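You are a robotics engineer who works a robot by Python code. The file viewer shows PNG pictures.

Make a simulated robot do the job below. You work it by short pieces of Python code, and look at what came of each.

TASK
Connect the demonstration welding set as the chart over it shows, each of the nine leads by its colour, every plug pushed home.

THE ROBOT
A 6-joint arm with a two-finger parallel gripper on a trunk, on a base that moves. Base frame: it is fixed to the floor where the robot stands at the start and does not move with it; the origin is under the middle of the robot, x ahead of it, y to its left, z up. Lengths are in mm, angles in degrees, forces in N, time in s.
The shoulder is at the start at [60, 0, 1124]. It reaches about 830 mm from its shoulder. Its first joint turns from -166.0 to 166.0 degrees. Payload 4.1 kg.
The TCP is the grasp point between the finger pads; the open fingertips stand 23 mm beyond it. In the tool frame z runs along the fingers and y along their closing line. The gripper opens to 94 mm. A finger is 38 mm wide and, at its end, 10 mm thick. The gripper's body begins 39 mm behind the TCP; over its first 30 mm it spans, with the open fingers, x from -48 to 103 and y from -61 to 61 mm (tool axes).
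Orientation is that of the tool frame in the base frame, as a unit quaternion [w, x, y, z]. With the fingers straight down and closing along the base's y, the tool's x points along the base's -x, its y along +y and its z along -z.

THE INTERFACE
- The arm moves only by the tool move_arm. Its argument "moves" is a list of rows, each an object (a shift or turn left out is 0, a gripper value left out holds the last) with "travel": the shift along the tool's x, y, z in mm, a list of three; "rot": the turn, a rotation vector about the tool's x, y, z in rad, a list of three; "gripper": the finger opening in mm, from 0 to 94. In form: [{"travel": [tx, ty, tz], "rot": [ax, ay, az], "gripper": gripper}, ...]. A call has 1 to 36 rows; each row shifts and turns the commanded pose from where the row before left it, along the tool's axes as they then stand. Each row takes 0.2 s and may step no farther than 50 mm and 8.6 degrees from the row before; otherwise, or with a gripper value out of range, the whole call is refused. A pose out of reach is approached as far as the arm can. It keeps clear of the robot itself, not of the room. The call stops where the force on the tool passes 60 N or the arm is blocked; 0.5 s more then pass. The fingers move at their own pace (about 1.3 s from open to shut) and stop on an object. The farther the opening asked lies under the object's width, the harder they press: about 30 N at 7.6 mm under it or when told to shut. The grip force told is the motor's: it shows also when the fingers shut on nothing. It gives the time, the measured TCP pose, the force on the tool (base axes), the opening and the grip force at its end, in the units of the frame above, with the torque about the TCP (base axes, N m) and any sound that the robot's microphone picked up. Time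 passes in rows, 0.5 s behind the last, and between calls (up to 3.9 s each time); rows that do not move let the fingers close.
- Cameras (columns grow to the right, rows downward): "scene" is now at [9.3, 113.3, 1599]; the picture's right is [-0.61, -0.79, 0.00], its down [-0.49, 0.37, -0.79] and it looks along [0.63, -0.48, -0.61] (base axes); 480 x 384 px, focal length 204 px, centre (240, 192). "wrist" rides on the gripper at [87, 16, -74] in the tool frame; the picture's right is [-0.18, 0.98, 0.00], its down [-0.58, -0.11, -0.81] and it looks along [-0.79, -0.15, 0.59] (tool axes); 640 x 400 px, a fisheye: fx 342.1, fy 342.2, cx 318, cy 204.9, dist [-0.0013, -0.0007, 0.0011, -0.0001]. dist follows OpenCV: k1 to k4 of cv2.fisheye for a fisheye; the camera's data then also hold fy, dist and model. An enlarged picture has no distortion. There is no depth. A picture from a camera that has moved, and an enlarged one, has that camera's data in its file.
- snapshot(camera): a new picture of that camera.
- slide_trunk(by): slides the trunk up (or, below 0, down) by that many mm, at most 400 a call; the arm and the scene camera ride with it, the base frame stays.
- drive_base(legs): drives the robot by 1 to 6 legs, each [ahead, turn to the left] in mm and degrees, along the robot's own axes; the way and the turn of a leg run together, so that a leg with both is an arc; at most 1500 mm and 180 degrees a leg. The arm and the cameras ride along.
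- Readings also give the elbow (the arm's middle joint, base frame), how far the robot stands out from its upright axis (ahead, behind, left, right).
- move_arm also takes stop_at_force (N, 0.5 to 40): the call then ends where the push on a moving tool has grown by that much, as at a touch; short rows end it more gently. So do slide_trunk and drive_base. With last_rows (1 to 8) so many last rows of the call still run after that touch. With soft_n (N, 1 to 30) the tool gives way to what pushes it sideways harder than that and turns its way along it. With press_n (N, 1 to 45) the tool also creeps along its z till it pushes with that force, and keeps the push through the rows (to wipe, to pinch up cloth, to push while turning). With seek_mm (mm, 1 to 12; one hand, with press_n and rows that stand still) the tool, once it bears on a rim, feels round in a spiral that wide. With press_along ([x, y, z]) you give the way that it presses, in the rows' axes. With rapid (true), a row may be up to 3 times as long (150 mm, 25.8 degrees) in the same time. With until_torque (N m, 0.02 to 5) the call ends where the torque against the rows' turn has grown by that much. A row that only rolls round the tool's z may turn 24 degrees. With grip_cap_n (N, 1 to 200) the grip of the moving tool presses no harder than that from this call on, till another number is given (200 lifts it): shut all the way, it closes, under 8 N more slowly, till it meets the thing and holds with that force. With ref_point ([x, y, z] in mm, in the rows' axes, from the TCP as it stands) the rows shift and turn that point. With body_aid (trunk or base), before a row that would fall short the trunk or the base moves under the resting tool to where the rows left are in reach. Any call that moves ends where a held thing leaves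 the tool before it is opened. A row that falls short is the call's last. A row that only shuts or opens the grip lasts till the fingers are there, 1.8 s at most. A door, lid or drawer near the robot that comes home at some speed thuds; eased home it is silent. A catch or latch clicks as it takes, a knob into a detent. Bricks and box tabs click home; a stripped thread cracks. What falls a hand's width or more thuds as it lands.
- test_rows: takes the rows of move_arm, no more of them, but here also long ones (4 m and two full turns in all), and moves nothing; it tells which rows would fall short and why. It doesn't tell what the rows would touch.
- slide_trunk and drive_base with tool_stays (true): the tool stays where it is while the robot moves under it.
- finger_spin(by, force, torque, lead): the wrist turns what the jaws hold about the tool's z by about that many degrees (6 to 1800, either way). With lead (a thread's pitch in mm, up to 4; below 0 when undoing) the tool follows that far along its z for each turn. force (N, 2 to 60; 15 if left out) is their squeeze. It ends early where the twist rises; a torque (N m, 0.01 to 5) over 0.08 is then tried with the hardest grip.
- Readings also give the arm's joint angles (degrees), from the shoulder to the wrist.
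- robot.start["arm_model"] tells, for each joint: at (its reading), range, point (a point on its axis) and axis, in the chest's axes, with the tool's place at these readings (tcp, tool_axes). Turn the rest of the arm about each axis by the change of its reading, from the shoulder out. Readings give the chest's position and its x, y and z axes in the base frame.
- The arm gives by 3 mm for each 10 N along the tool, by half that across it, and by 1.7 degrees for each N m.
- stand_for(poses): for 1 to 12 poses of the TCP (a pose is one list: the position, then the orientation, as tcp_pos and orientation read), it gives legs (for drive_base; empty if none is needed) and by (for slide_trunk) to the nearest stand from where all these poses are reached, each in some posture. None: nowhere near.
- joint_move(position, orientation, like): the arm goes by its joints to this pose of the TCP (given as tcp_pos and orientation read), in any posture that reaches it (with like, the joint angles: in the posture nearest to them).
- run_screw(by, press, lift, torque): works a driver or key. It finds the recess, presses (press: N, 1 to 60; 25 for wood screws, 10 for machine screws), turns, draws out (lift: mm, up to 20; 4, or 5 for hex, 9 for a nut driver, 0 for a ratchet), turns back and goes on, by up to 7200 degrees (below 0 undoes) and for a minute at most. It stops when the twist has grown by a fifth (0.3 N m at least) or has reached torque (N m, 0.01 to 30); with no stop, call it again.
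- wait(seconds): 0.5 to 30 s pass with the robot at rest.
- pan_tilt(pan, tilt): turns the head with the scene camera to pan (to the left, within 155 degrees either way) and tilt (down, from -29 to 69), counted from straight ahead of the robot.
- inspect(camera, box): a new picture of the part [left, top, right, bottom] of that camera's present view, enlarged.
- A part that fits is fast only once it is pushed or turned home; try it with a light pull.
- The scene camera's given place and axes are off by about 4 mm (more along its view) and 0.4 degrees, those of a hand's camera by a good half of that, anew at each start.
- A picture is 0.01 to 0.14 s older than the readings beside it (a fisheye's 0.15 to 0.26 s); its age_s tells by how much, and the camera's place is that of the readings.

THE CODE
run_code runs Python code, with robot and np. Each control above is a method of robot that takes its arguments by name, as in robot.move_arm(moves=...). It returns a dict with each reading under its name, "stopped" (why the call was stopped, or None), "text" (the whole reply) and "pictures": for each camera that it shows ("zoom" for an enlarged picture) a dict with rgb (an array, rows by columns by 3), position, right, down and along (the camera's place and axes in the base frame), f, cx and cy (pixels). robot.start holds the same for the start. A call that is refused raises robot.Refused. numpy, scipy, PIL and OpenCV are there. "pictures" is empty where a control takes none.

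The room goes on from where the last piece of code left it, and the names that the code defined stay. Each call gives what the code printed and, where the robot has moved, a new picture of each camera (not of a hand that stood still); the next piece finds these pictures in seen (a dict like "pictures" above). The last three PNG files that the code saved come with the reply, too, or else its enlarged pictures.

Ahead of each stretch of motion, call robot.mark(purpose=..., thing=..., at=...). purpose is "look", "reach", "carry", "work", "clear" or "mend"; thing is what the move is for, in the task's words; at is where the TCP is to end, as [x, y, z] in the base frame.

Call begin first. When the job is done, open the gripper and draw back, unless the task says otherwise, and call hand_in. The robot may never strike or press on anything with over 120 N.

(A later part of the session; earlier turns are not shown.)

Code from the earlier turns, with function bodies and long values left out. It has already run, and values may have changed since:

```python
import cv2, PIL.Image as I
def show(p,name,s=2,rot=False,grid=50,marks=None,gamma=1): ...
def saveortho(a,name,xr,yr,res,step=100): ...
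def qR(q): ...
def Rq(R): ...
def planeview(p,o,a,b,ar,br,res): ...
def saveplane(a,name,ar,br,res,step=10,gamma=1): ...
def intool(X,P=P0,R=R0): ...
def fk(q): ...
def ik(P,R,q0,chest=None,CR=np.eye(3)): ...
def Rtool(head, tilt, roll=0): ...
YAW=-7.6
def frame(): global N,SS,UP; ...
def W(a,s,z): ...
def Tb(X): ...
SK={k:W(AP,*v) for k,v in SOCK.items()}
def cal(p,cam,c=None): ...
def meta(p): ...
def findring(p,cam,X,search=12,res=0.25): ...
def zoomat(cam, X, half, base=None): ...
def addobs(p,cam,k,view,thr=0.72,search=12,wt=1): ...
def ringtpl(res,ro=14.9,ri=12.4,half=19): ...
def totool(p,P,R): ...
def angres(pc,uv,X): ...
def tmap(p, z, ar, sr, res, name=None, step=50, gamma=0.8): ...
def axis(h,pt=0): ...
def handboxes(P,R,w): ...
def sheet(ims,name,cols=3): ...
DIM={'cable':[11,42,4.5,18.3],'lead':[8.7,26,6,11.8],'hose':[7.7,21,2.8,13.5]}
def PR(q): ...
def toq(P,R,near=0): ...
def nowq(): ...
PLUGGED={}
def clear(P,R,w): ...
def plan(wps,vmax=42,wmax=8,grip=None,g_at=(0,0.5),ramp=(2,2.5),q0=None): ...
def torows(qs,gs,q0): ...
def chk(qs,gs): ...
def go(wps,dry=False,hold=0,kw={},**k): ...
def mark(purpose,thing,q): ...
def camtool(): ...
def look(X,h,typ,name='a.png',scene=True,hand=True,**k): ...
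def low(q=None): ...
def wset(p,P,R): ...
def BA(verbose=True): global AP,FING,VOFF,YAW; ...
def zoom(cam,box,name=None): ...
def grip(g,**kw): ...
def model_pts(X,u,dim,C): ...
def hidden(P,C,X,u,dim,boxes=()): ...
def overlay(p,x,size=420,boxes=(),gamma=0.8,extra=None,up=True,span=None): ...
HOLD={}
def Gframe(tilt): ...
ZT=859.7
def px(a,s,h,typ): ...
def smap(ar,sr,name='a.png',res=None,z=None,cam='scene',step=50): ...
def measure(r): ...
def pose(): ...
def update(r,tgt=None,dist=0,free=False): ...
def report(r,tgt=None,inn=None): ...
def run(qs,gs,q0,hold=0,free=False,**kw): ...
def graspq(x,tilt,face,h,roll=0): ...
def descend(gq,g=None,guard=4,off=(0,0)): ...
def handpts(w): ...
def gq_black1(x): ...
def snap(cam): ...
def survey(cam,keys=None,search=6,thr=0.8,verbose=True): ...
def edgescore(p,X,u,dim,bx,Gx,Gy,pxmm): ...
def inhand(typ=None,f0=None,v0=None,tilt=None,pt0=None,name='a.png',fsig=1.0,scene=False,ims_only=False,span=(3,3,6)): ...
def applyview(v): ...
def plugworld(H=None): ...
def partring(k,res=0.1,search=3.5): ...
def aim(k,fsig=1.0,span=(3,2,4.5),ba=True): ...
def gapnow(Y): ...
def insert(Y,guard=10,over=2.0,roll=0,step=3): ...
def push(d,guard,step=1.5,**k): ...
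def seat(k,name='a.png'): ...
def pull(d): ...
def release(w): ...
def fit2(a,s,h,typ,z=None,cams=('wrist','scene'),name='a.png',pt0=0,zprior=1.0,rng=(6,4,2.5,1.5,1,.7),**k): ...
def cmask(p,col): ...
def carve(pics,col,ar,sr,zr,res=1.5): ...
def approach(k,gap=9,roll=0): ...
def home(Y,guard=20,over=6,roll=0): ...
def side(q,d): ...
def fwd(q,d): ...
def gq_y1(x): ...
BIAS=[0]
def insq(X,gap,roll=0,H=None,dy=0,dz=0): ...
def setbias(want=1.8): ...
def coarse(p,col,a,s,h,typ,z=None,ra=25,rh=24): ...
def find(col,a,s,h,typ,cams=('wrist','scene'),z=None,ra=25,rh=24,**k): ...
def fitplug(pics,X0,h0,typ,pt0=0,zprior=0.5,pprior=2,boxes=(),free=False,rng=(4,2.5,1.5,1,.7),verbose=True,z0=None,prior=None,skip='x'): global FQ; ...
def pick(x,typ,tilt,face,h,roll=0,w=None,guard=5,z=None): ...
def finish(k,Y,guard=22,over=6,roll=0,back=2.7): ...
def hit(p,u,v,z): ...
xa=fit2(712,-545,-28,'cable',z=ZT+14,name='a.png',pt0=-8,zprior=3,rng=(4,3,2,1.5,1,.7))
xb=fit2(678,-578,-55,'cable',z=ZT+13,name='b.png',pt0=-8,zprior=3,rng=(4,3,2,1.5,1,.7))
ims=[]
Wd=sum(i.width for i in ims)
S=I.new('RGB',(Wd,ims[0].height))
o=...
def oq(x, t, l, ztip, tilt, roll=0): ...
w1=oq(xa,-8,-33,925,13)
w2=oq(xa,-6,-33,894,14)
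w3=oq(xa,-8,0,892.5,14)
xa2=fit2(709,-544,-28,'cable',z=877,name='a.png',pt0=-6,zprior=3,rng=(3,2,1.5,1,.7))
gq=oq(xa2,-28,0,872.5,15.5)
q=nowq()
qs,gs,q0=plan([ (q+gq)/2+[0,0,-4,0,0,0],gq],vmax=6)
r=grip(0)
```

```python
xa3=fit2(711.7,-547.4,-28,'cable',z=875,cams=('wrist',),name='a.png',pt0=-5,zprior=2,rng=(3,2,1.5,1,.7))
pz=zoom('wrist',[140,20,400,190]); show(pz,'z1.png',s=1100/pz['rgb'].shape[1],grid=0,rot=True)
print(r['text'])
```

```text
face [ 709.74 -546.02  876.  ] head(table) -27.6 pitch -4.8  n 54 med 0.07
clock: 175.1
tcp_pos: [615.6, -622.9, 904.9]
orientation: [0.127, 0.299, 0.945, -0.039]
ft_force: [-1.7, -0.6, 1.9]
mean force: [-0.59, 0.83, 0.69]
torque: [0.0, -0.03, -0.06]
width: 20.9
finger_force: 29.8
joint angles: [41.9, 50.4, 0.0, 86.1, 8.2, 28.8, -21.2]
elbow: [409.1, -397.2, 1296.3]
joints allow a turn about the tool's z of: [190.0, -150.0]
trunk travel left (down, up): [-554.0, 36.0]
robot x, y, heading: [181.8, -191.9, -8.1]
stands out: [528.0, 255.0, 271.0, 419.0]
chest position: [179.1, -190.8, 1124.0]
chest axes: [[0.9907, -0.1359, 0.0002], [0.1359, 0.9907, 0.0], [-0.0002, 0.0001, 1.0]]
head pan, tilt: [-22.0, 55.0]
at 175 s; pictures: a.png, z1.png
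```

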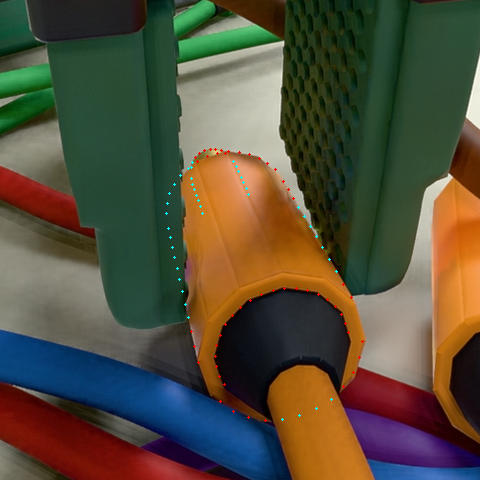

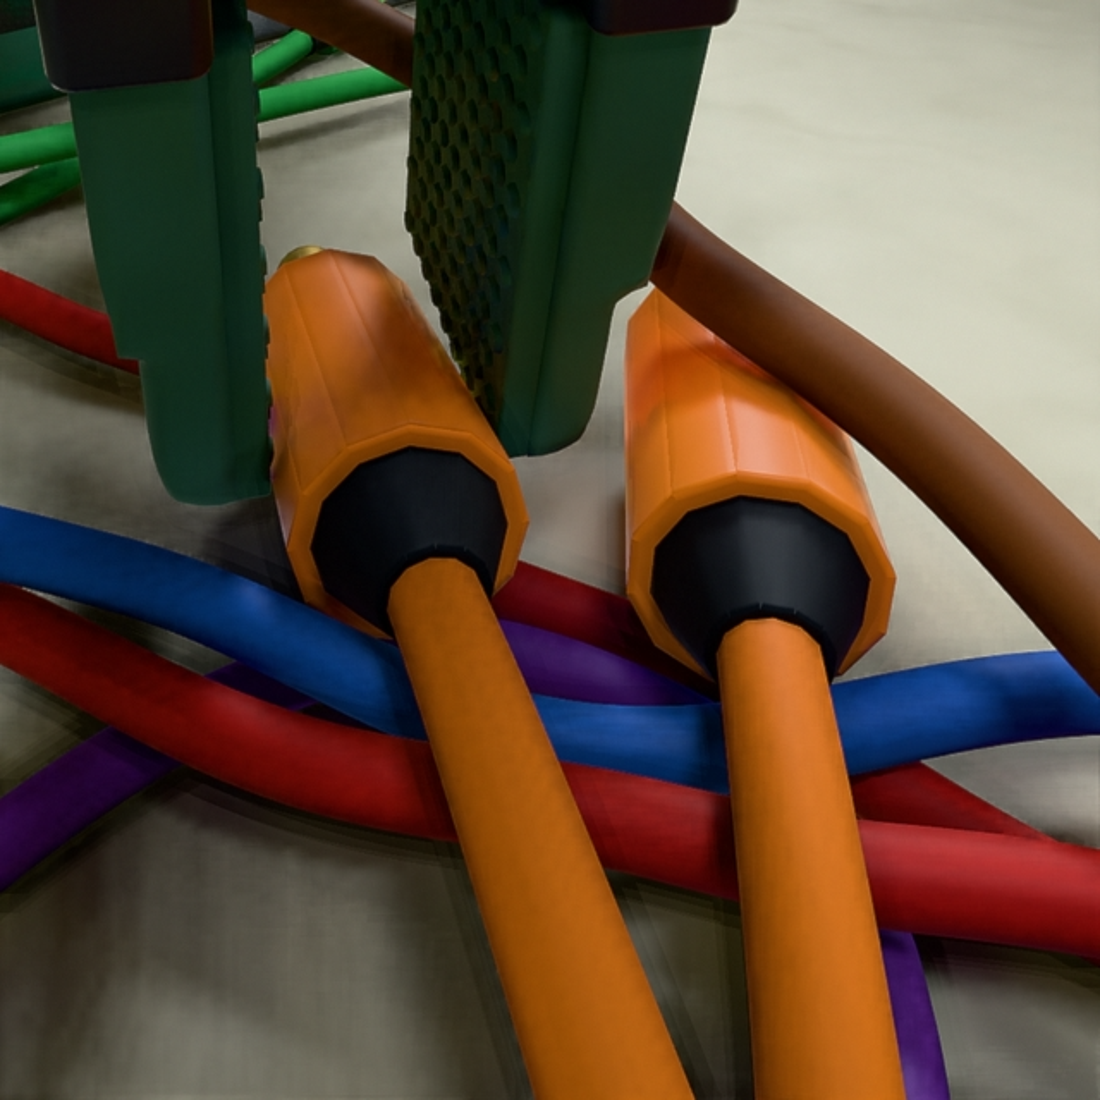

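```python
gq=oq(xa3,-28,0,873,15.5);q=nowq();print(gq,q)
mark('mend','orange cable',gq)
r=grip(26.5)
qs,gs,q0=plan([gq],vmax=4)
r=run(qs,gs,q0,stop_at_force=8)
if not r['stopped']:
    r=grip(0);HOLD.clear()
    inhand('cable',27,-23,15.5,-5,fsig=2.5,span=(3,3,6))
```

```text
[ 684.93 -533.05  900.24  -27.61   15.5     0.  ] [ 692.17 -536.38  905.04  -27.43   15.46   -0.38]
t 175.9 q [ 692.2 -536.4  905.   -27.4   15.5   -0.4]  F [1.2 1.8 0.6] w 26.7 gf 0.1 
    mean force: [-0.86, 0.67, 1.14]
t 177.2 q [ 685.4 -533.3  900.   -27.5   15.5    0.1] meas-tgt [ 0.9 -0.5 -0.5] ang [0.1 0.  0.1] F [2.7 1.1 1.6] w 26.2 gf 0.0 
t 178.1 q [ 685.4 -533.3  900.   -27.5   15.5    0.1]  F [-0.5  0.5  1.5] w 20.6 gf 30.4 
    mean force: [0.94, 0.69, 1.88]
in hand: face f 26.48 y 0.00 v -23.72 pitch -5.3 score 0.91
at 178 s; pictures: scene, wrist, a.png
```

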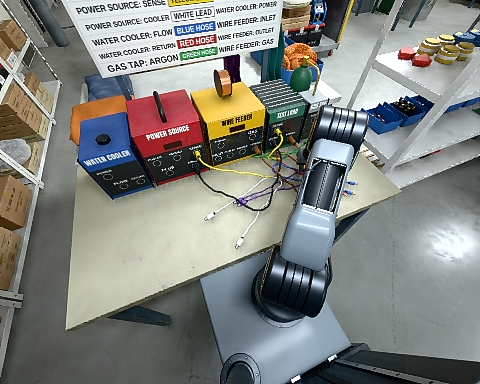

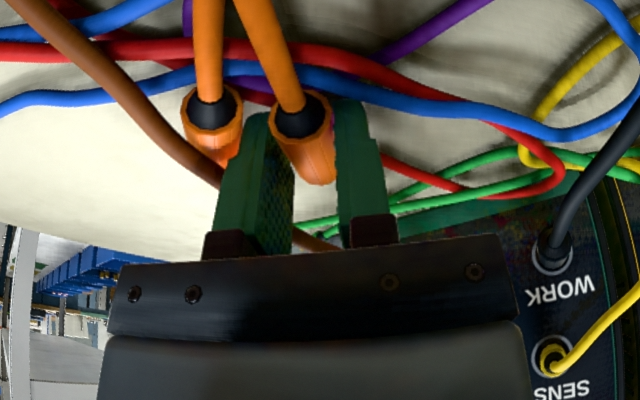

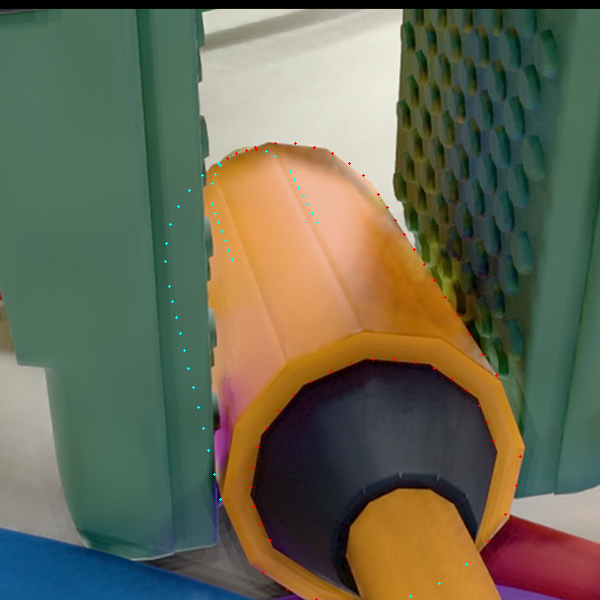

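```python
BIAS[0]=0;q=nowq()
so=insq(SK['p_plus'],DIM['cable'][3]+13);print(so)
mark('carry','orange cable',so)
r=go([q+[-4,18,13,0,0,0],q+[-10,50,42,4,0,0],np.array([650,-400,1015,-5,16,0.]),np.array([610,-230,1040,30,16,0.]),np.array([590,-60,1030,55,16,0.])],vmax=36)
pz=zoom('scene',[215,120,355,260]); show(pz,'z1.png',s=1100/pz['rgb'].shape[1],grid=0)
```

```text
[791.37  33.28 938.52   0.    20.75   0.  ]
rows 17 min panel gap 131.4 table gap 18.9 ik err 0.0 
 j min [-13.   2.   0.  90.   8.  26. -64.] max [ 41.  48.   0. 136.  22.  33. -21.] end [-13.   4.   0. 135.  22.  30. -60.]
t 181.9 q [ 590.6  -60.2 1030.8   54.9   16.1   -0. ] meas-tgt [ 1.1 -0.3  1.5] ang [-0.1  0.1 -0. ] F [ 0.3 -0.6 -1.8] w 20.6 gf 30.3
at 182 s; pictures: scene, wrist, z1.png
```

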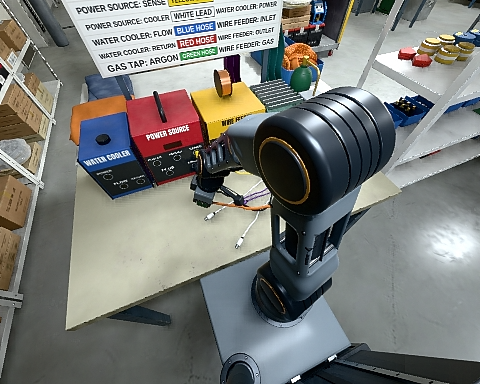

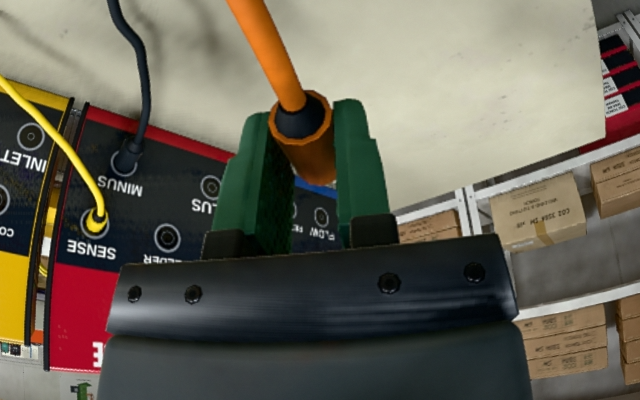

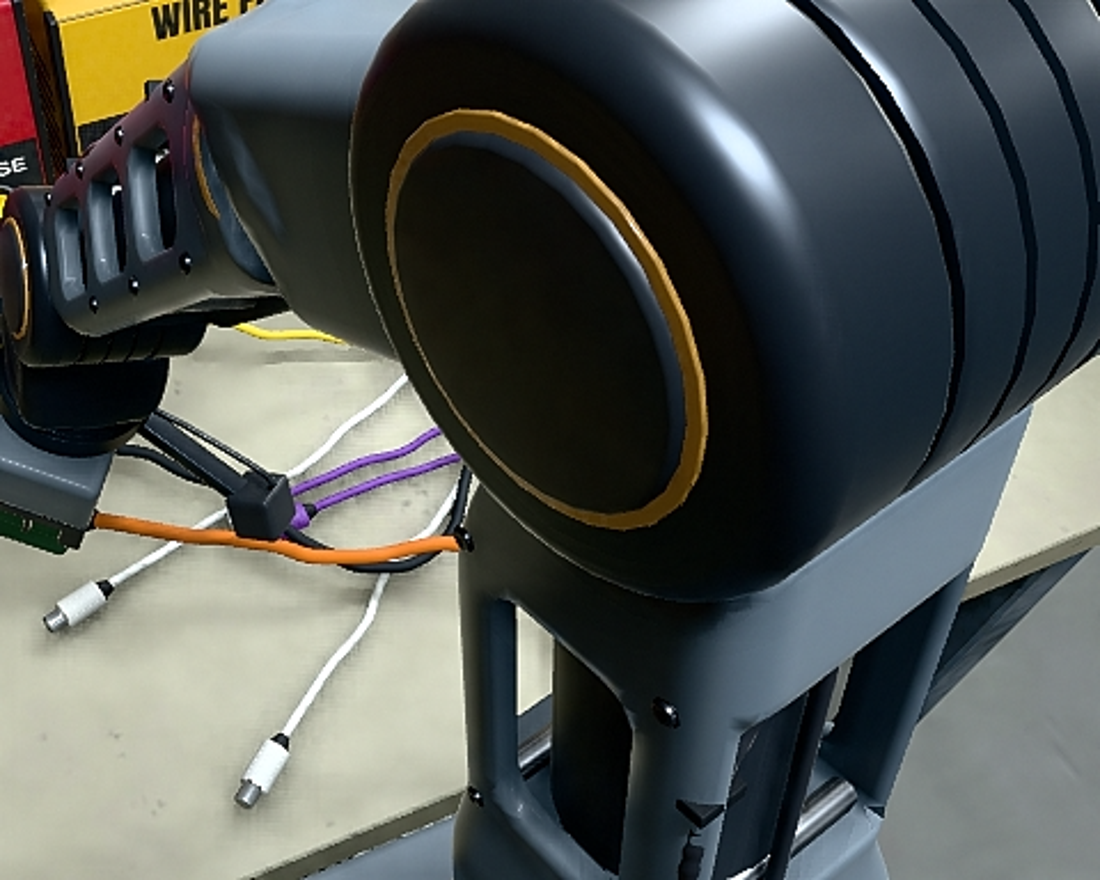

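```python
r=go([np.array([600,170,1000,62,16,0.])],vmax=30)
pz=zoom('scene',[215,120,355,260]); show(pz,'z1.png',s=1100/pz['rgb'].shape[1],grid=0)
```

```text
rows 10 min panel gap 201.2 table gap 113.0 ik err 0.0 
 j min [-43.   5.   0. 110.  11.  27. -59.] max [-14.  26.   0. 135.  21.  30. -28.] end [-43.  26.   0. 110.  11.  29. -28.]
t 184.2 q [ 600.4  170.  1000.7   61.8   16.     0.1] meas-tgt [ 0.9 -0.1  1.4] ang [-0.2 -0.   0.1] F [ 0.5 -0.1 -1.3] w 20.6 gf 29.4
at 184 s; pictures: scene, wrist, z1.png
```

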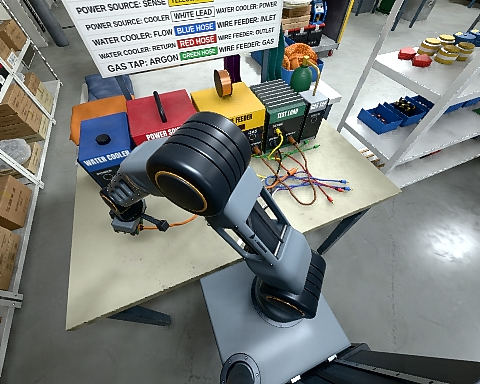

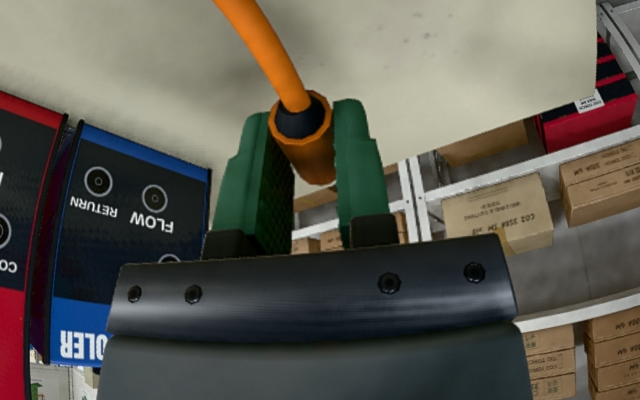

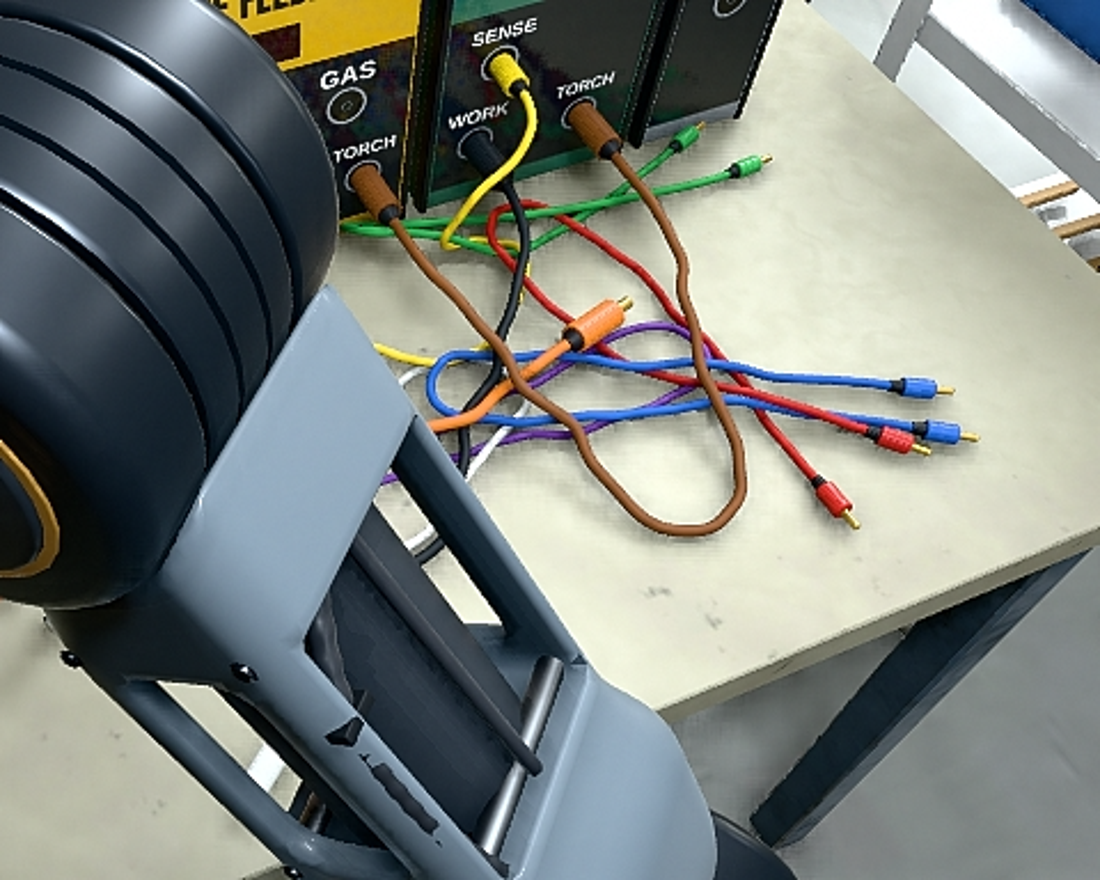

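```python
r=go([np.array([590,330,985,66,16,0.])],vmax=26)
pz=zoom('scene',[225,130,325,230]); show(pz,'z1.png',s=1100/pz['rgb'].shape[1],grid=0)
```

```text
rows 9 min panel gap 201.2 table gap 98.0 ik err 0.0 
 j min [-56.  27.   0.  79.   4.  29. -27.] max [-44.  45.   0. 109.  10.  40. -13.] end [-56.  45.   0.  79.   4.  40. -13.]
t 186.4 q [589.4 329.8 985.6  66.   16.1   0.1] meas-tgt [-1.5 -0.5  1.5] ang [-0.   0.1  0.1] F [ 0.4 -0.7 -1.4] w 20.6 gf 30.1
at 186 s; pictures: scene, wrist, z1.png
```

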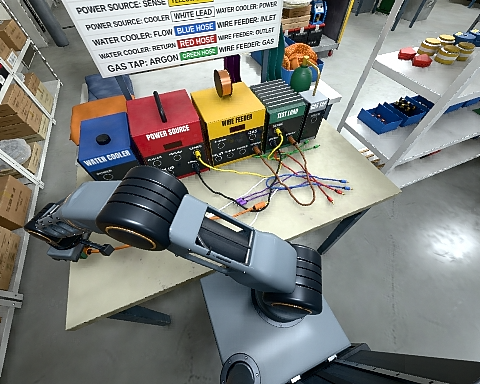

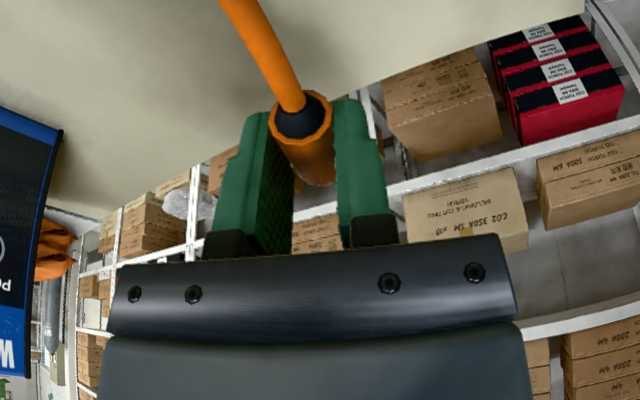

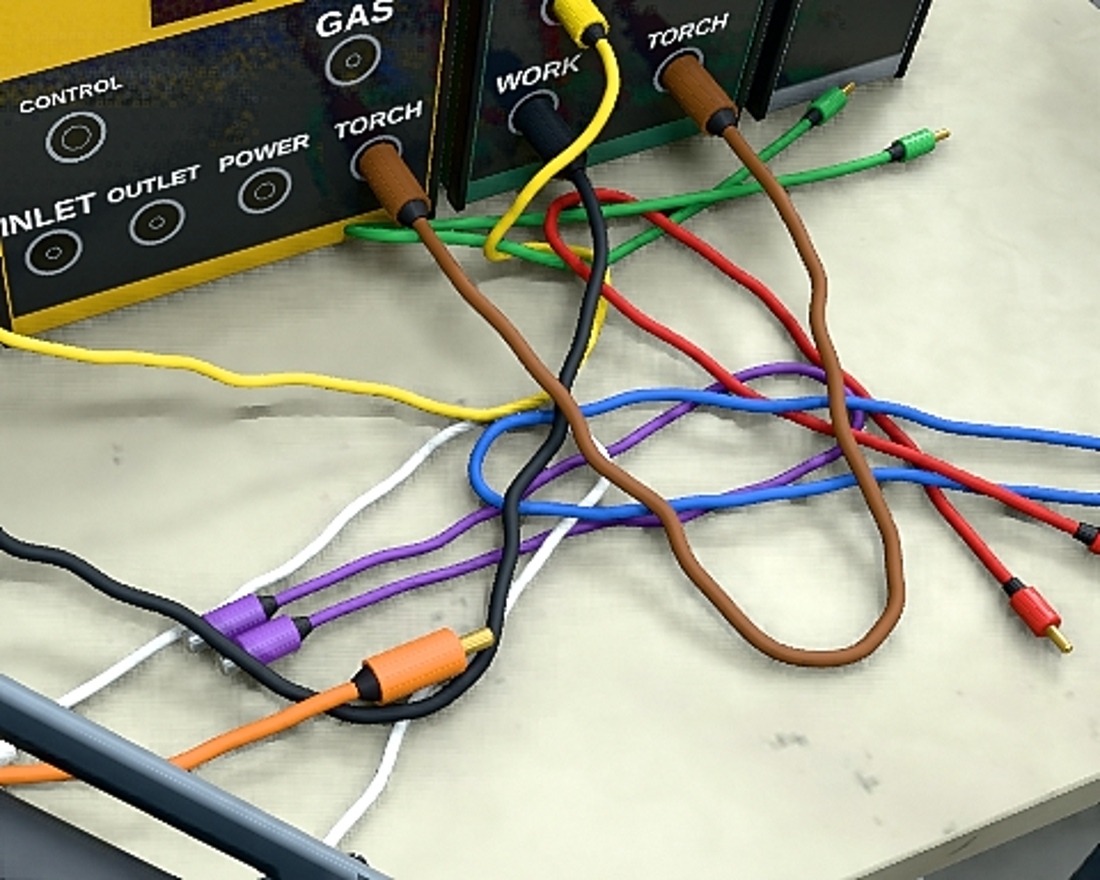

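```python
m,pA=smap((430,860),(-760,-330),'a.png',z=ZT+8,step=50)
m,pB=smap((430,860),(-450,0),'b.png',z=ZT+8,step=50)
pz=zoom('scene',[268,140,318,190]); show(pz,'z1.png',s=1100/pz['rgb'].shape[1],grid=0)
```

```text
at 186 s; pictures: a.png, b.png, z1.png
```

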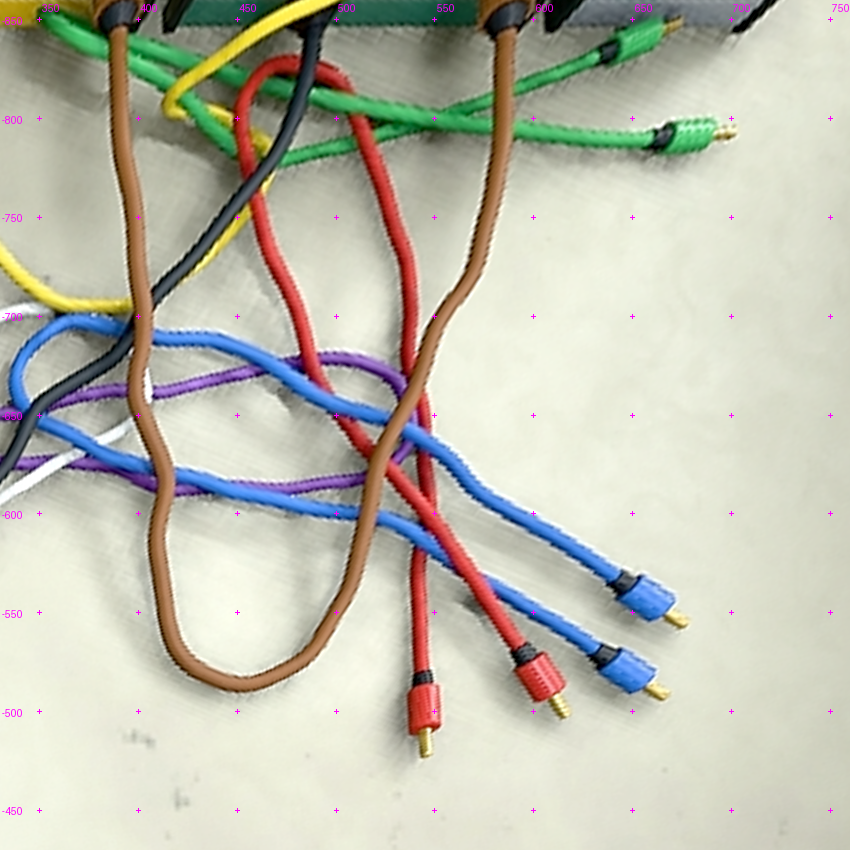

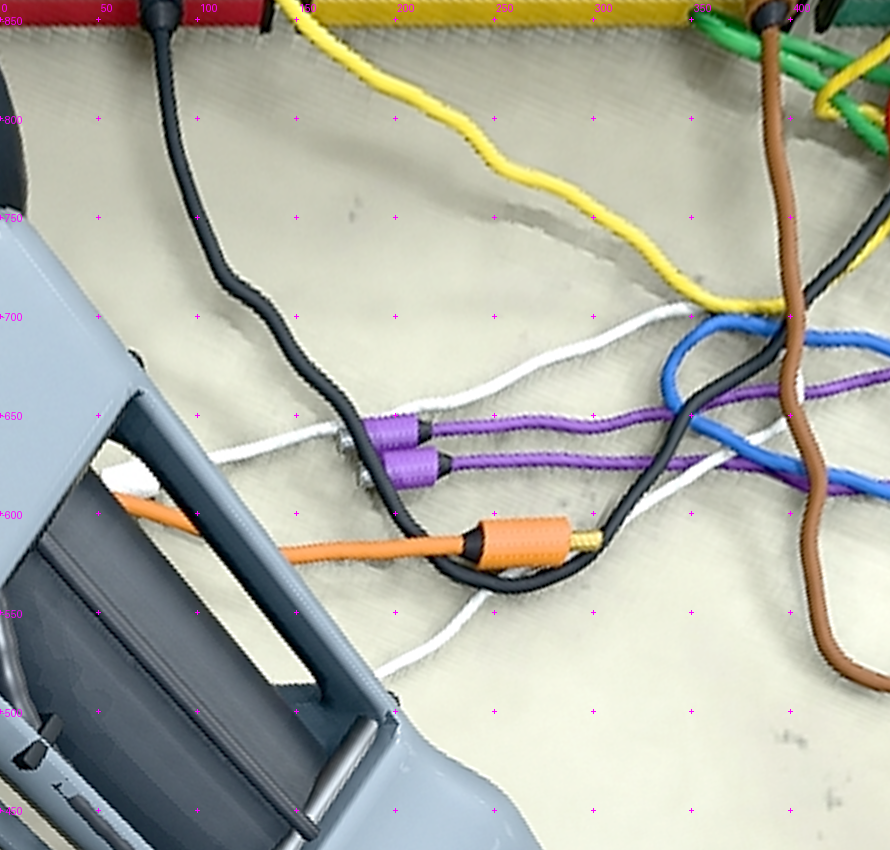

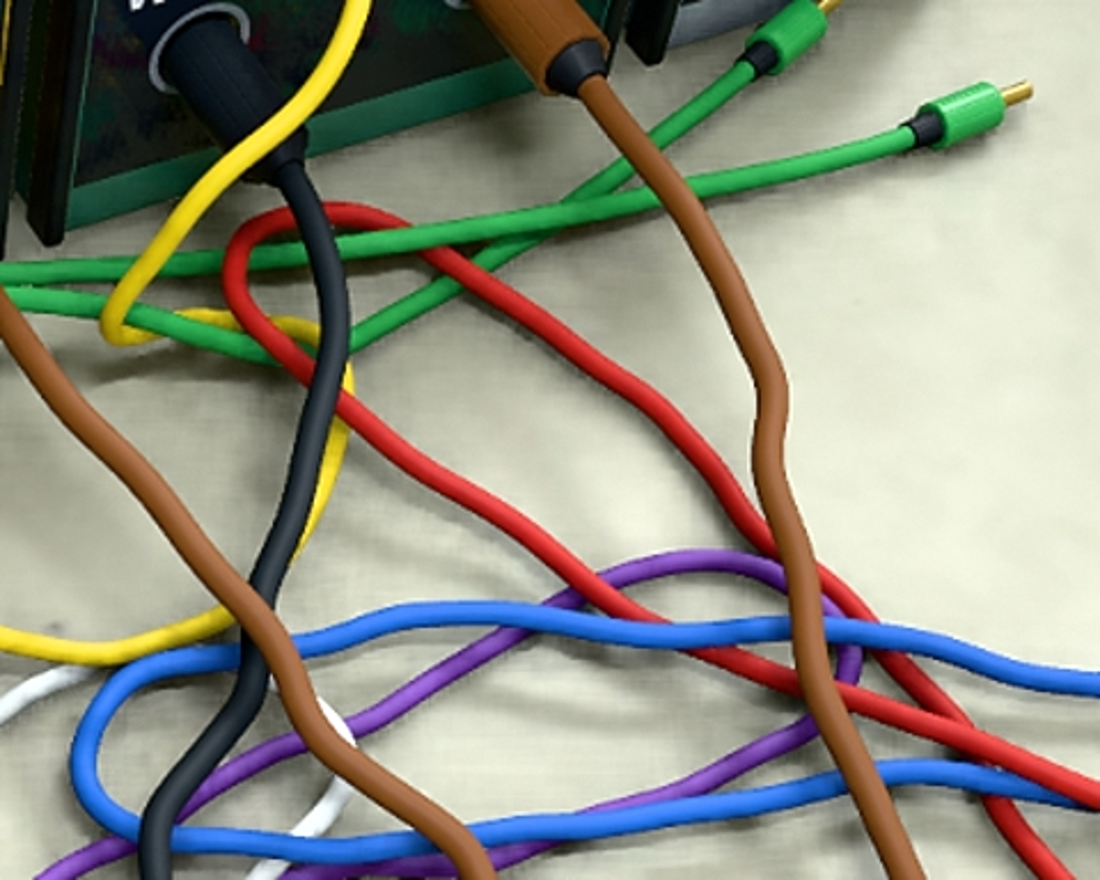

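```python
r=go([np.array([660,275,990,25,18,0.]),np.array([735,130,975,0,20,0.]),so+[-22,12,12,0,0,0],so],vmax=36)
Y=aim('p_plus',span=(2,3,9))
pz=zoom('scene',[170,120,330,280]); show(pz,'z1.png',s=1100/pz['rgb'].shape[1],grid=0)
```

```text
rows 16 min panel gap 32.3 table gap 50.6 ik err 0.0 
 j min [-56.  40.   0.  78. -21.  26. -11.] max [-23.  46.   0.  95.   4.  40.  52.] end [-23.  45.   0.  91. -18.  26.  38.]
t 190.1 q [791.3  33.6 939.2   0.   20.7  -0.1] meas-tgt [-0.1  0.6  1.3] ang [ 0.  -0.  -0.1] F [-0.4 -0.4  0.6] w 20.6 gf 30.1 
wrist {'c_flow': (0.92, [-1.1, 0.8]), 'c_return': (0.92, [-1.0, 0.7]), 'f_inlet': (0.91, [-1.8, -0.1]), 'f_outlet': (0.9, [-2.2, -0.3])}
in hand: face f 26.55 y -0.01 v -23.72 pitch -5.3 score 0.90
ring fit 0.87 shift (right,down,scale) [ 0.29 -0.04  1.  ] | tip - hole (a,s,z) [-12.76   1.43   0.17] axis [ 0.2 -0.1] AP 851.1
at 190 s; pictures: scene, wrist, a.png, z1.png
```

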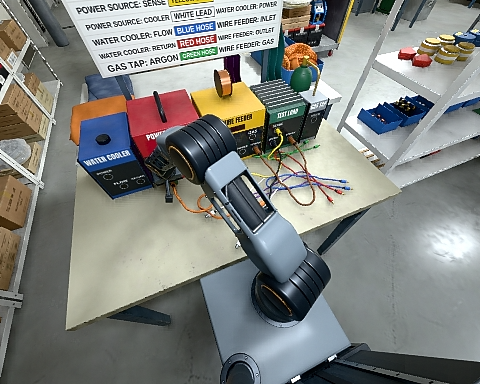

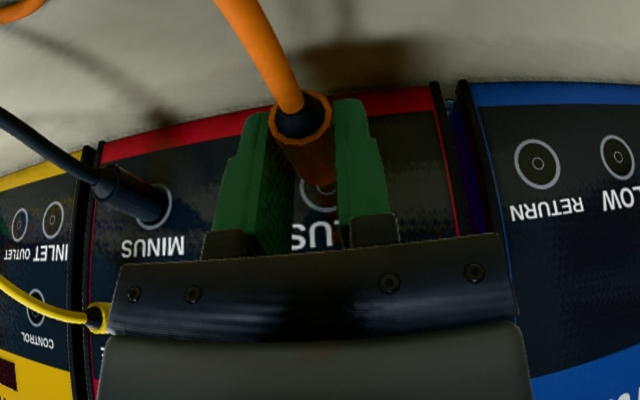

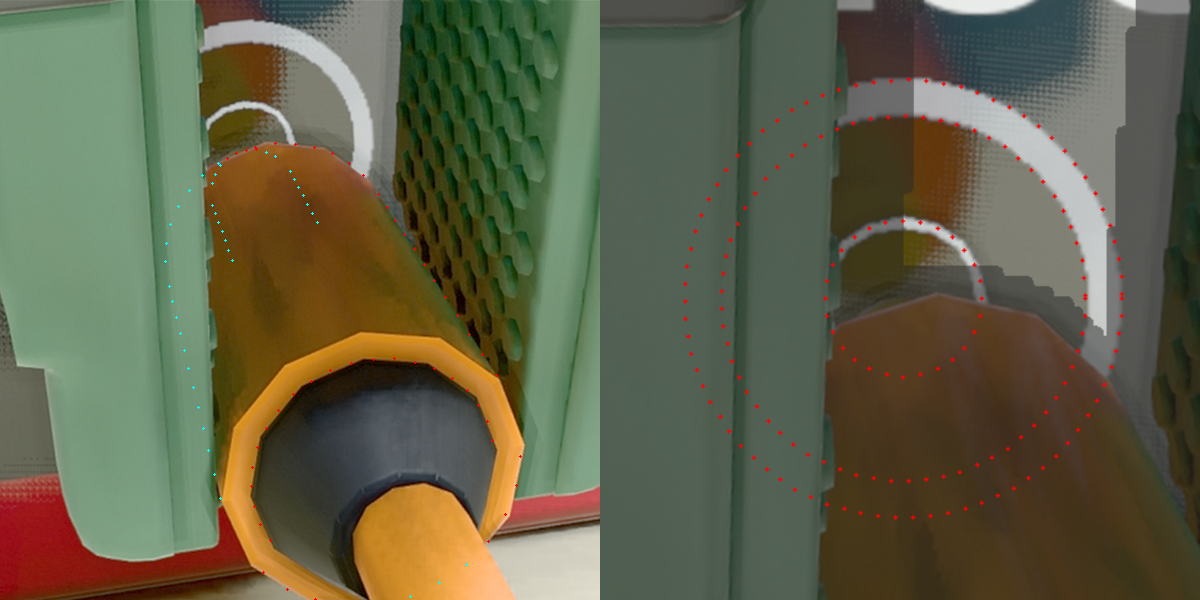

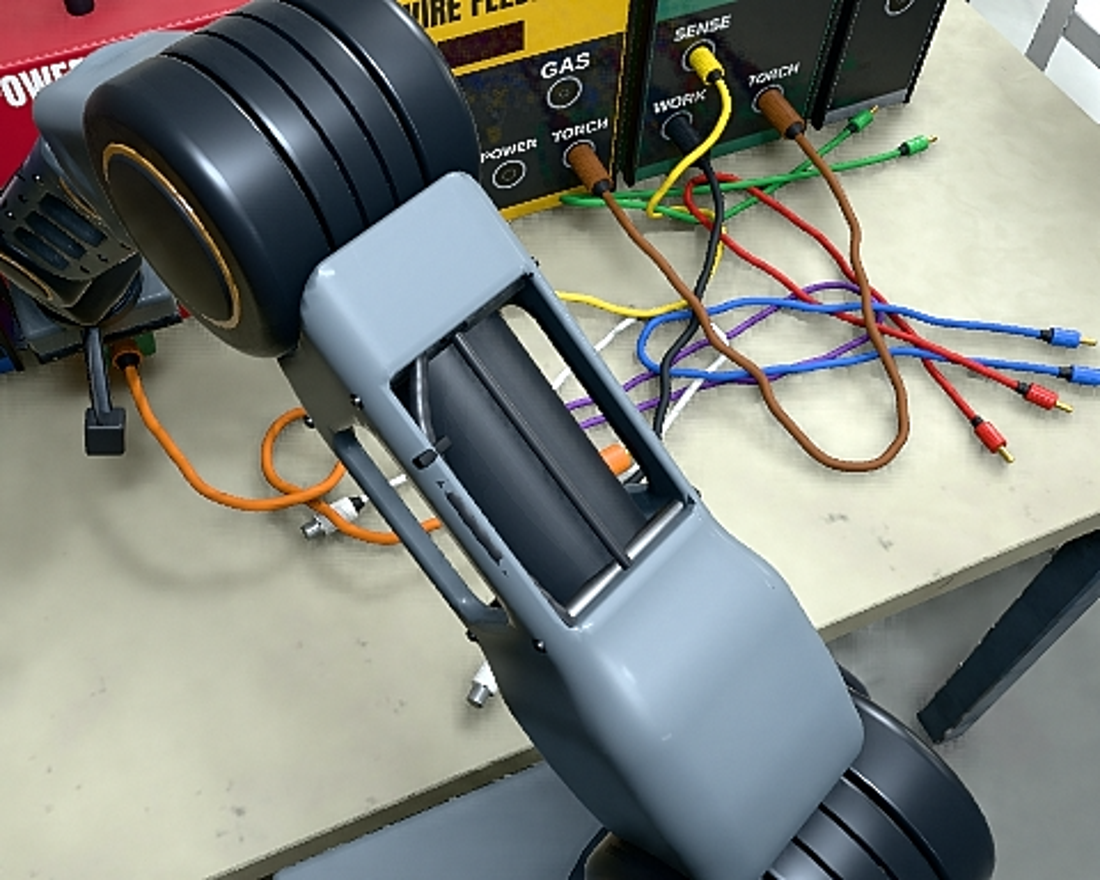

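```python
setbias()
mark('work','orange cable',insq(Y,0))
ok=finish('p_plus',Y,guard=22,over=6,back=3);print(ok,PLUGGED)
```

```text
bias 0.5 hand to panel at home 1.8
t 193.3 q [822.6  33.5 939.2  -0.   20.9   0. ] meas-tgt [0. 0. 0.] ang [-0.  -0.3  0. ] F [-4.1  0.8 -0.5] w 20.6 gf 30.0 STOP stopped in row 12: the force on the tool changed by as much as was asked; the commanded pose now lies on the row's line, as far along as the tool got
    heard: snap
    stopped in row 12: the force on the tool changed by as much as was asked; the commanded pose now lies on the row's line, as far along as the tool got
gap [-0.17 -0.61 -0.61] torque [-0.02, -0.01, 0.0]
t 194.4 q [822.1  33.2 939.2   0.2  21.7   0.4] meas-tgt [0. 0. 0.] ang [0.2 0.7 0.4] F [ 7.2  3.3 -2.2] w 20.6 gf 29.9 
    mean force: [6.73, 1.6, -2.6]
pull 6.5 N, moved -0.5 gap [ 0.07 -0.63 -1.08]
True {'p_minus': 'cable', 't_work': 'cable', 't_sense': 'lead', 'p_sense': 'lead', 'f_torch': 'cable', 't_torch': 'cable', 'p_plus': 'cable'}
at 194 s; pictures: scene, wrist
```

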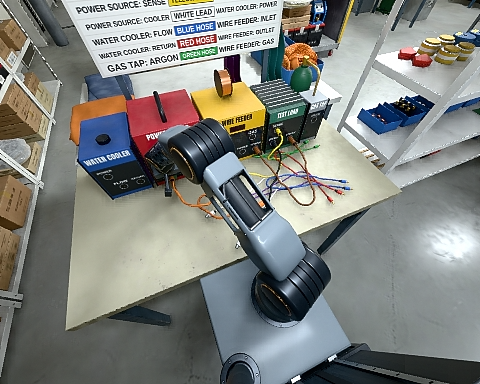

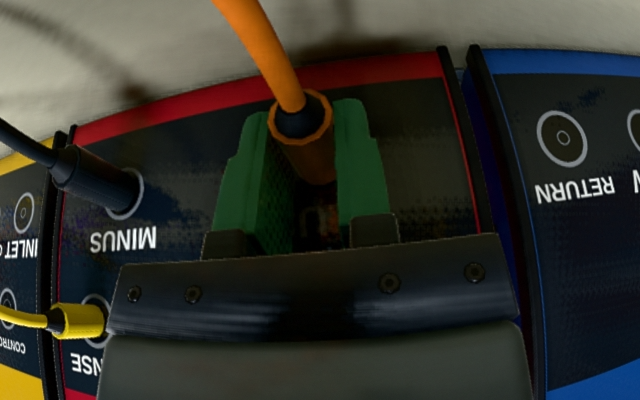

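```python
q=nowq();BIAS[0]=0
xb=px(583,-284,-90,'cable');gq=graspq(xb,18,33,6);print(gq)
mark('clear','orange cable',q+[-14,0,40,0,0,0])
release(38)
mark('reach','orange cable',gq)
r=go([q+[-16,0,40,0,0,0],np.array([730,-50,1020,-30,18,0.]),gq+[20,30,100,10,-4,0],gq+[0,12,58,0,-3,0]],grip=38)
pz=zoom('scene',[190,150,290,250]); show(pz,'z1.png',s=1100/pz['rgb'].shape[1],grid=0)
```

```text
[ 583.   -251.    892.23  -90.     18.      0.  ]
t 195.4 q [820.3  32.2 938.6   0.1  21.6   0.4] meas-tgt [0. 0. 0.] ang [-0.1 -0.  -0. ] F [ 0.8 -0.2  0.3] w 37.8 gf 0.0 
rows 15 min panel gap 7.0 table gap 62.1 ik err 0.0 
 j min [-23.  14.   0.  85. -32.  29.  34.] max [  5.  47.   0. 134. -15.  38. 114.] end [  5.  19.   0. 134. -32.  29. 114.]
t 198.9 q [ 582.4 -238.6  950.9  -90.2   15.     0.1] meas-tgt [-1.   0.6  1. ] ang [-0.2  0.   0.1] F [-0.1 -0.2 -0.1] w 37.8 gf 0.0
at 199 s; pictures: scene, wrist, z1.png
```

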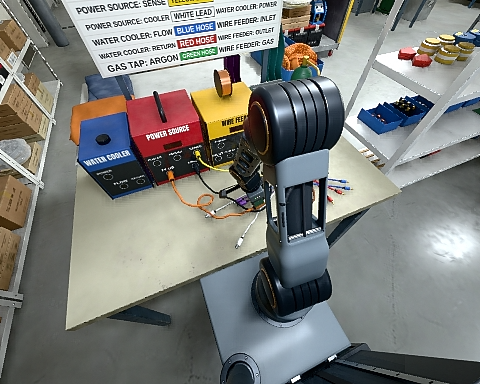

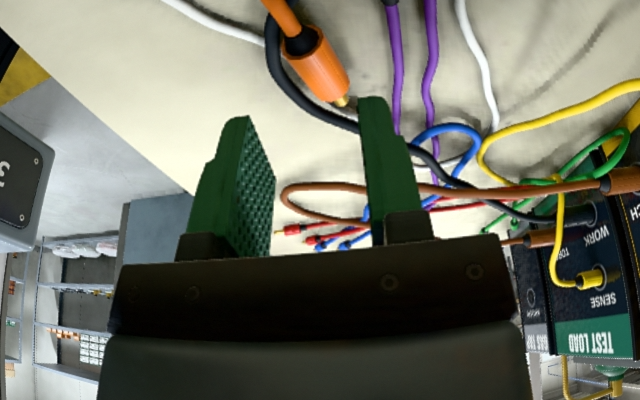

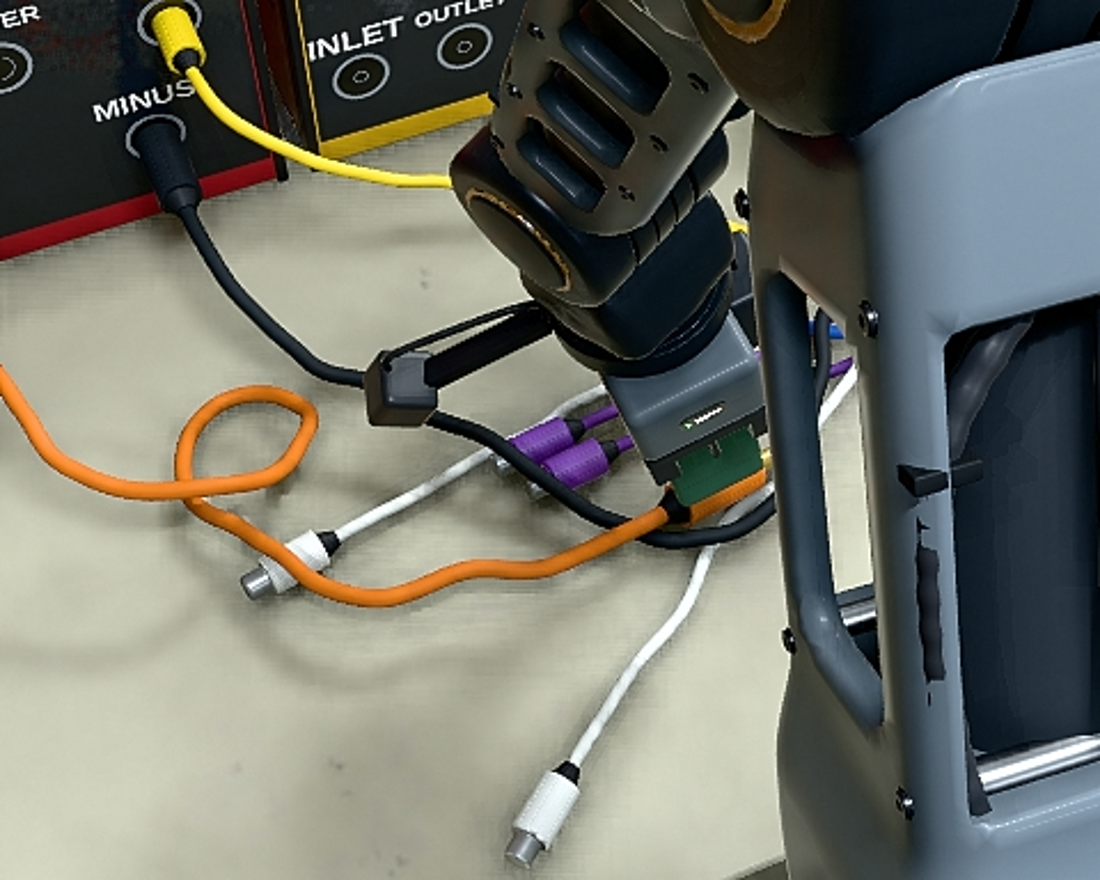

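```python
m,pw=smap((530,650),(-330,-200),'c.png',cam='wrist',z=ZT+14,step=10)
xb=fit2(590,-288,-79,'cable',z=ZT+12,cams=('wrist',),name='b.png',pt0=-12,zprior=3,rng=(6,4,3,2,1.5,1,.7));print(xb)
```

```text
face [ 588.87 -285.39  870.69] head(table) -85.7 pitch -13.7  n 47 med 0.25
[ 546.19 -360.41  870.69  -93.3   -13.66   11.     42.      4.5    18.3 ]
at 199 s; pictures: c.png, b.png
```

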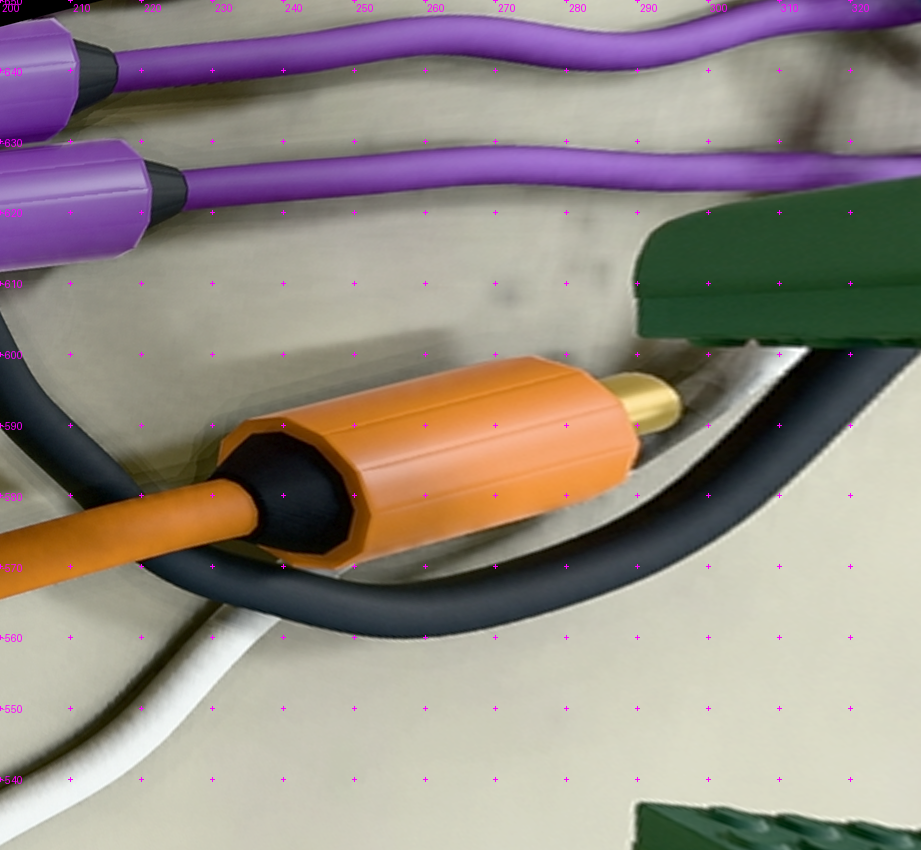

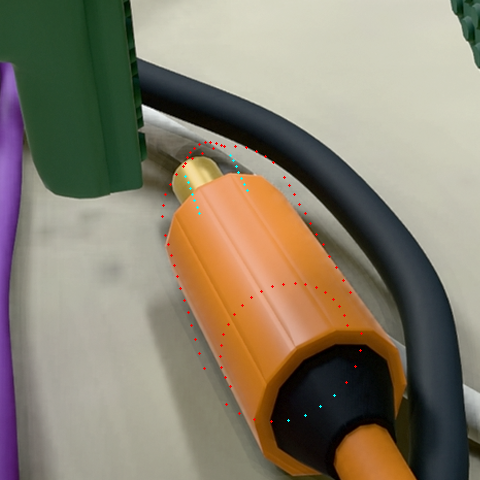

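```python
xb=fit2(589,-279,-79,'cable',z=ZT+11.5,cams=('wrist',),name='b.png',pt0=-6,zprior=2,rng=(5,4,3,2,1.5,1,.7));print(xb)
m,pw=smap((530,650),(-330,-200),'c.png',cam='scene',z=ZT+14,step=10)
```

```text
face [ 589.12 -281.11  869.08] head(table) -78.1 pitch -6.5  n 79 med 0.05
[ 547.   -356.2   869.08  -85.65   -6.53   11.     42.      4.5    18.3 ]
at 199 s; pictures: b.png, c.png
```

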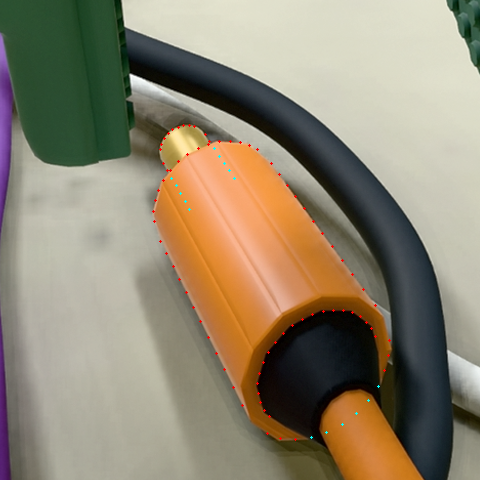

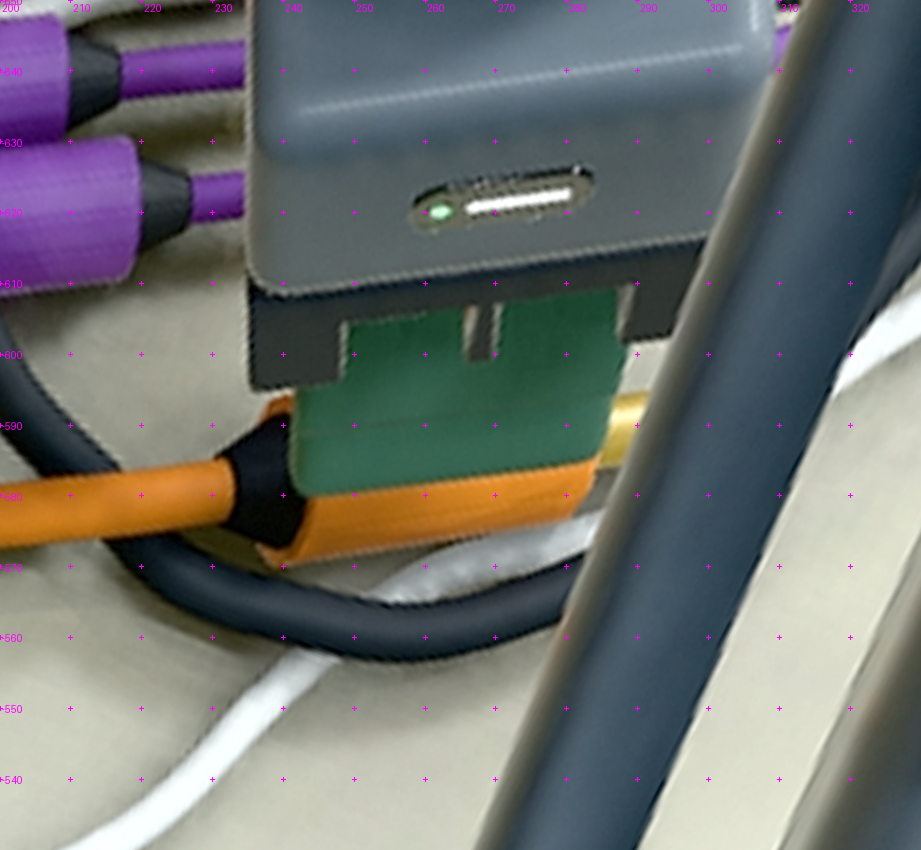

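```python
xf=px(593.5,-281.5,-87,'cable')
w1=oq(xb,-31,0,900,16);w2=oq(xb,-31,0,877.5,16);w3=oq(xf,-31,-3.5,876.5,16);w4=oq(xf,-31,-1,868,16)
print(w1,w2,w3,w4)
r=go([w1,w2],grip=31,vmax=16)
r=go([w3],vmax=6)
x3=fit2(592,-281,-86,'cable',z=ZT+10.5,cams=('wrist',),name='b.png',pt0=-6,zprior=2,rng=(5,4,3,2,1.5,1,.7))
pz=zoom('wrist',[180,20,440,190]); show(pz,'z1.png',s=900/pz['rgb'].shape[1],grid=0,rot=True)
```

```text
[ 582.72 -250.78  927.35  -78.09   16.      0.  ] [ 582.72 -250.78  904.85  -78.09   16.      0.  ] [ 595.37 -250.36  903.85  -87.     16.      0.  ] [ 592.88 -250.49  895.35  -87.     16.      0.  ]
rows 6 min panel gap 217.5 table gap 17.8 ik err 0.0 
 j min [  5.  20.   0. 134. -51.  20. 111.] max [  6.  27.   0. 136. -33.  28. 120.] end [  6.  27.   0. 135. -51.  20. 120.]
t 200.4 q [ 582.9 -250.7  905.6  -78.1   15.9   -0.3] meas-tgt [0.4 0.2 1.7] ang [ 0.  -0.1 -0.3] F [0.3 0.8 0.5] w 30.8 gf 0.1 
rows 5 min panel gap 205.7 table gap 16.8 ik err 0.0 
 j min [  6.  27.   0. 131. -50.  20. 120.] max [  6.  29.   0. 135. -44.  23. 122.] end [  6.  29.   0. 131. -44.  23. 122.]
t 201.8 q [ 595.5 -250.3  904.   -87.    16.    -0. ] meas-tgt [0.3 0.1 0.3] ang [ 0.  0. -0.] F [ 0.1 -0.5  0.7] w 30.8 gf 0.1 
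face [ 595.89 -289.34  869.15] head(table) -80.6 pitch -5.3  n 76 med 0.07
at 202 s; pictures: scene, wrist, b.png, z1.png
```

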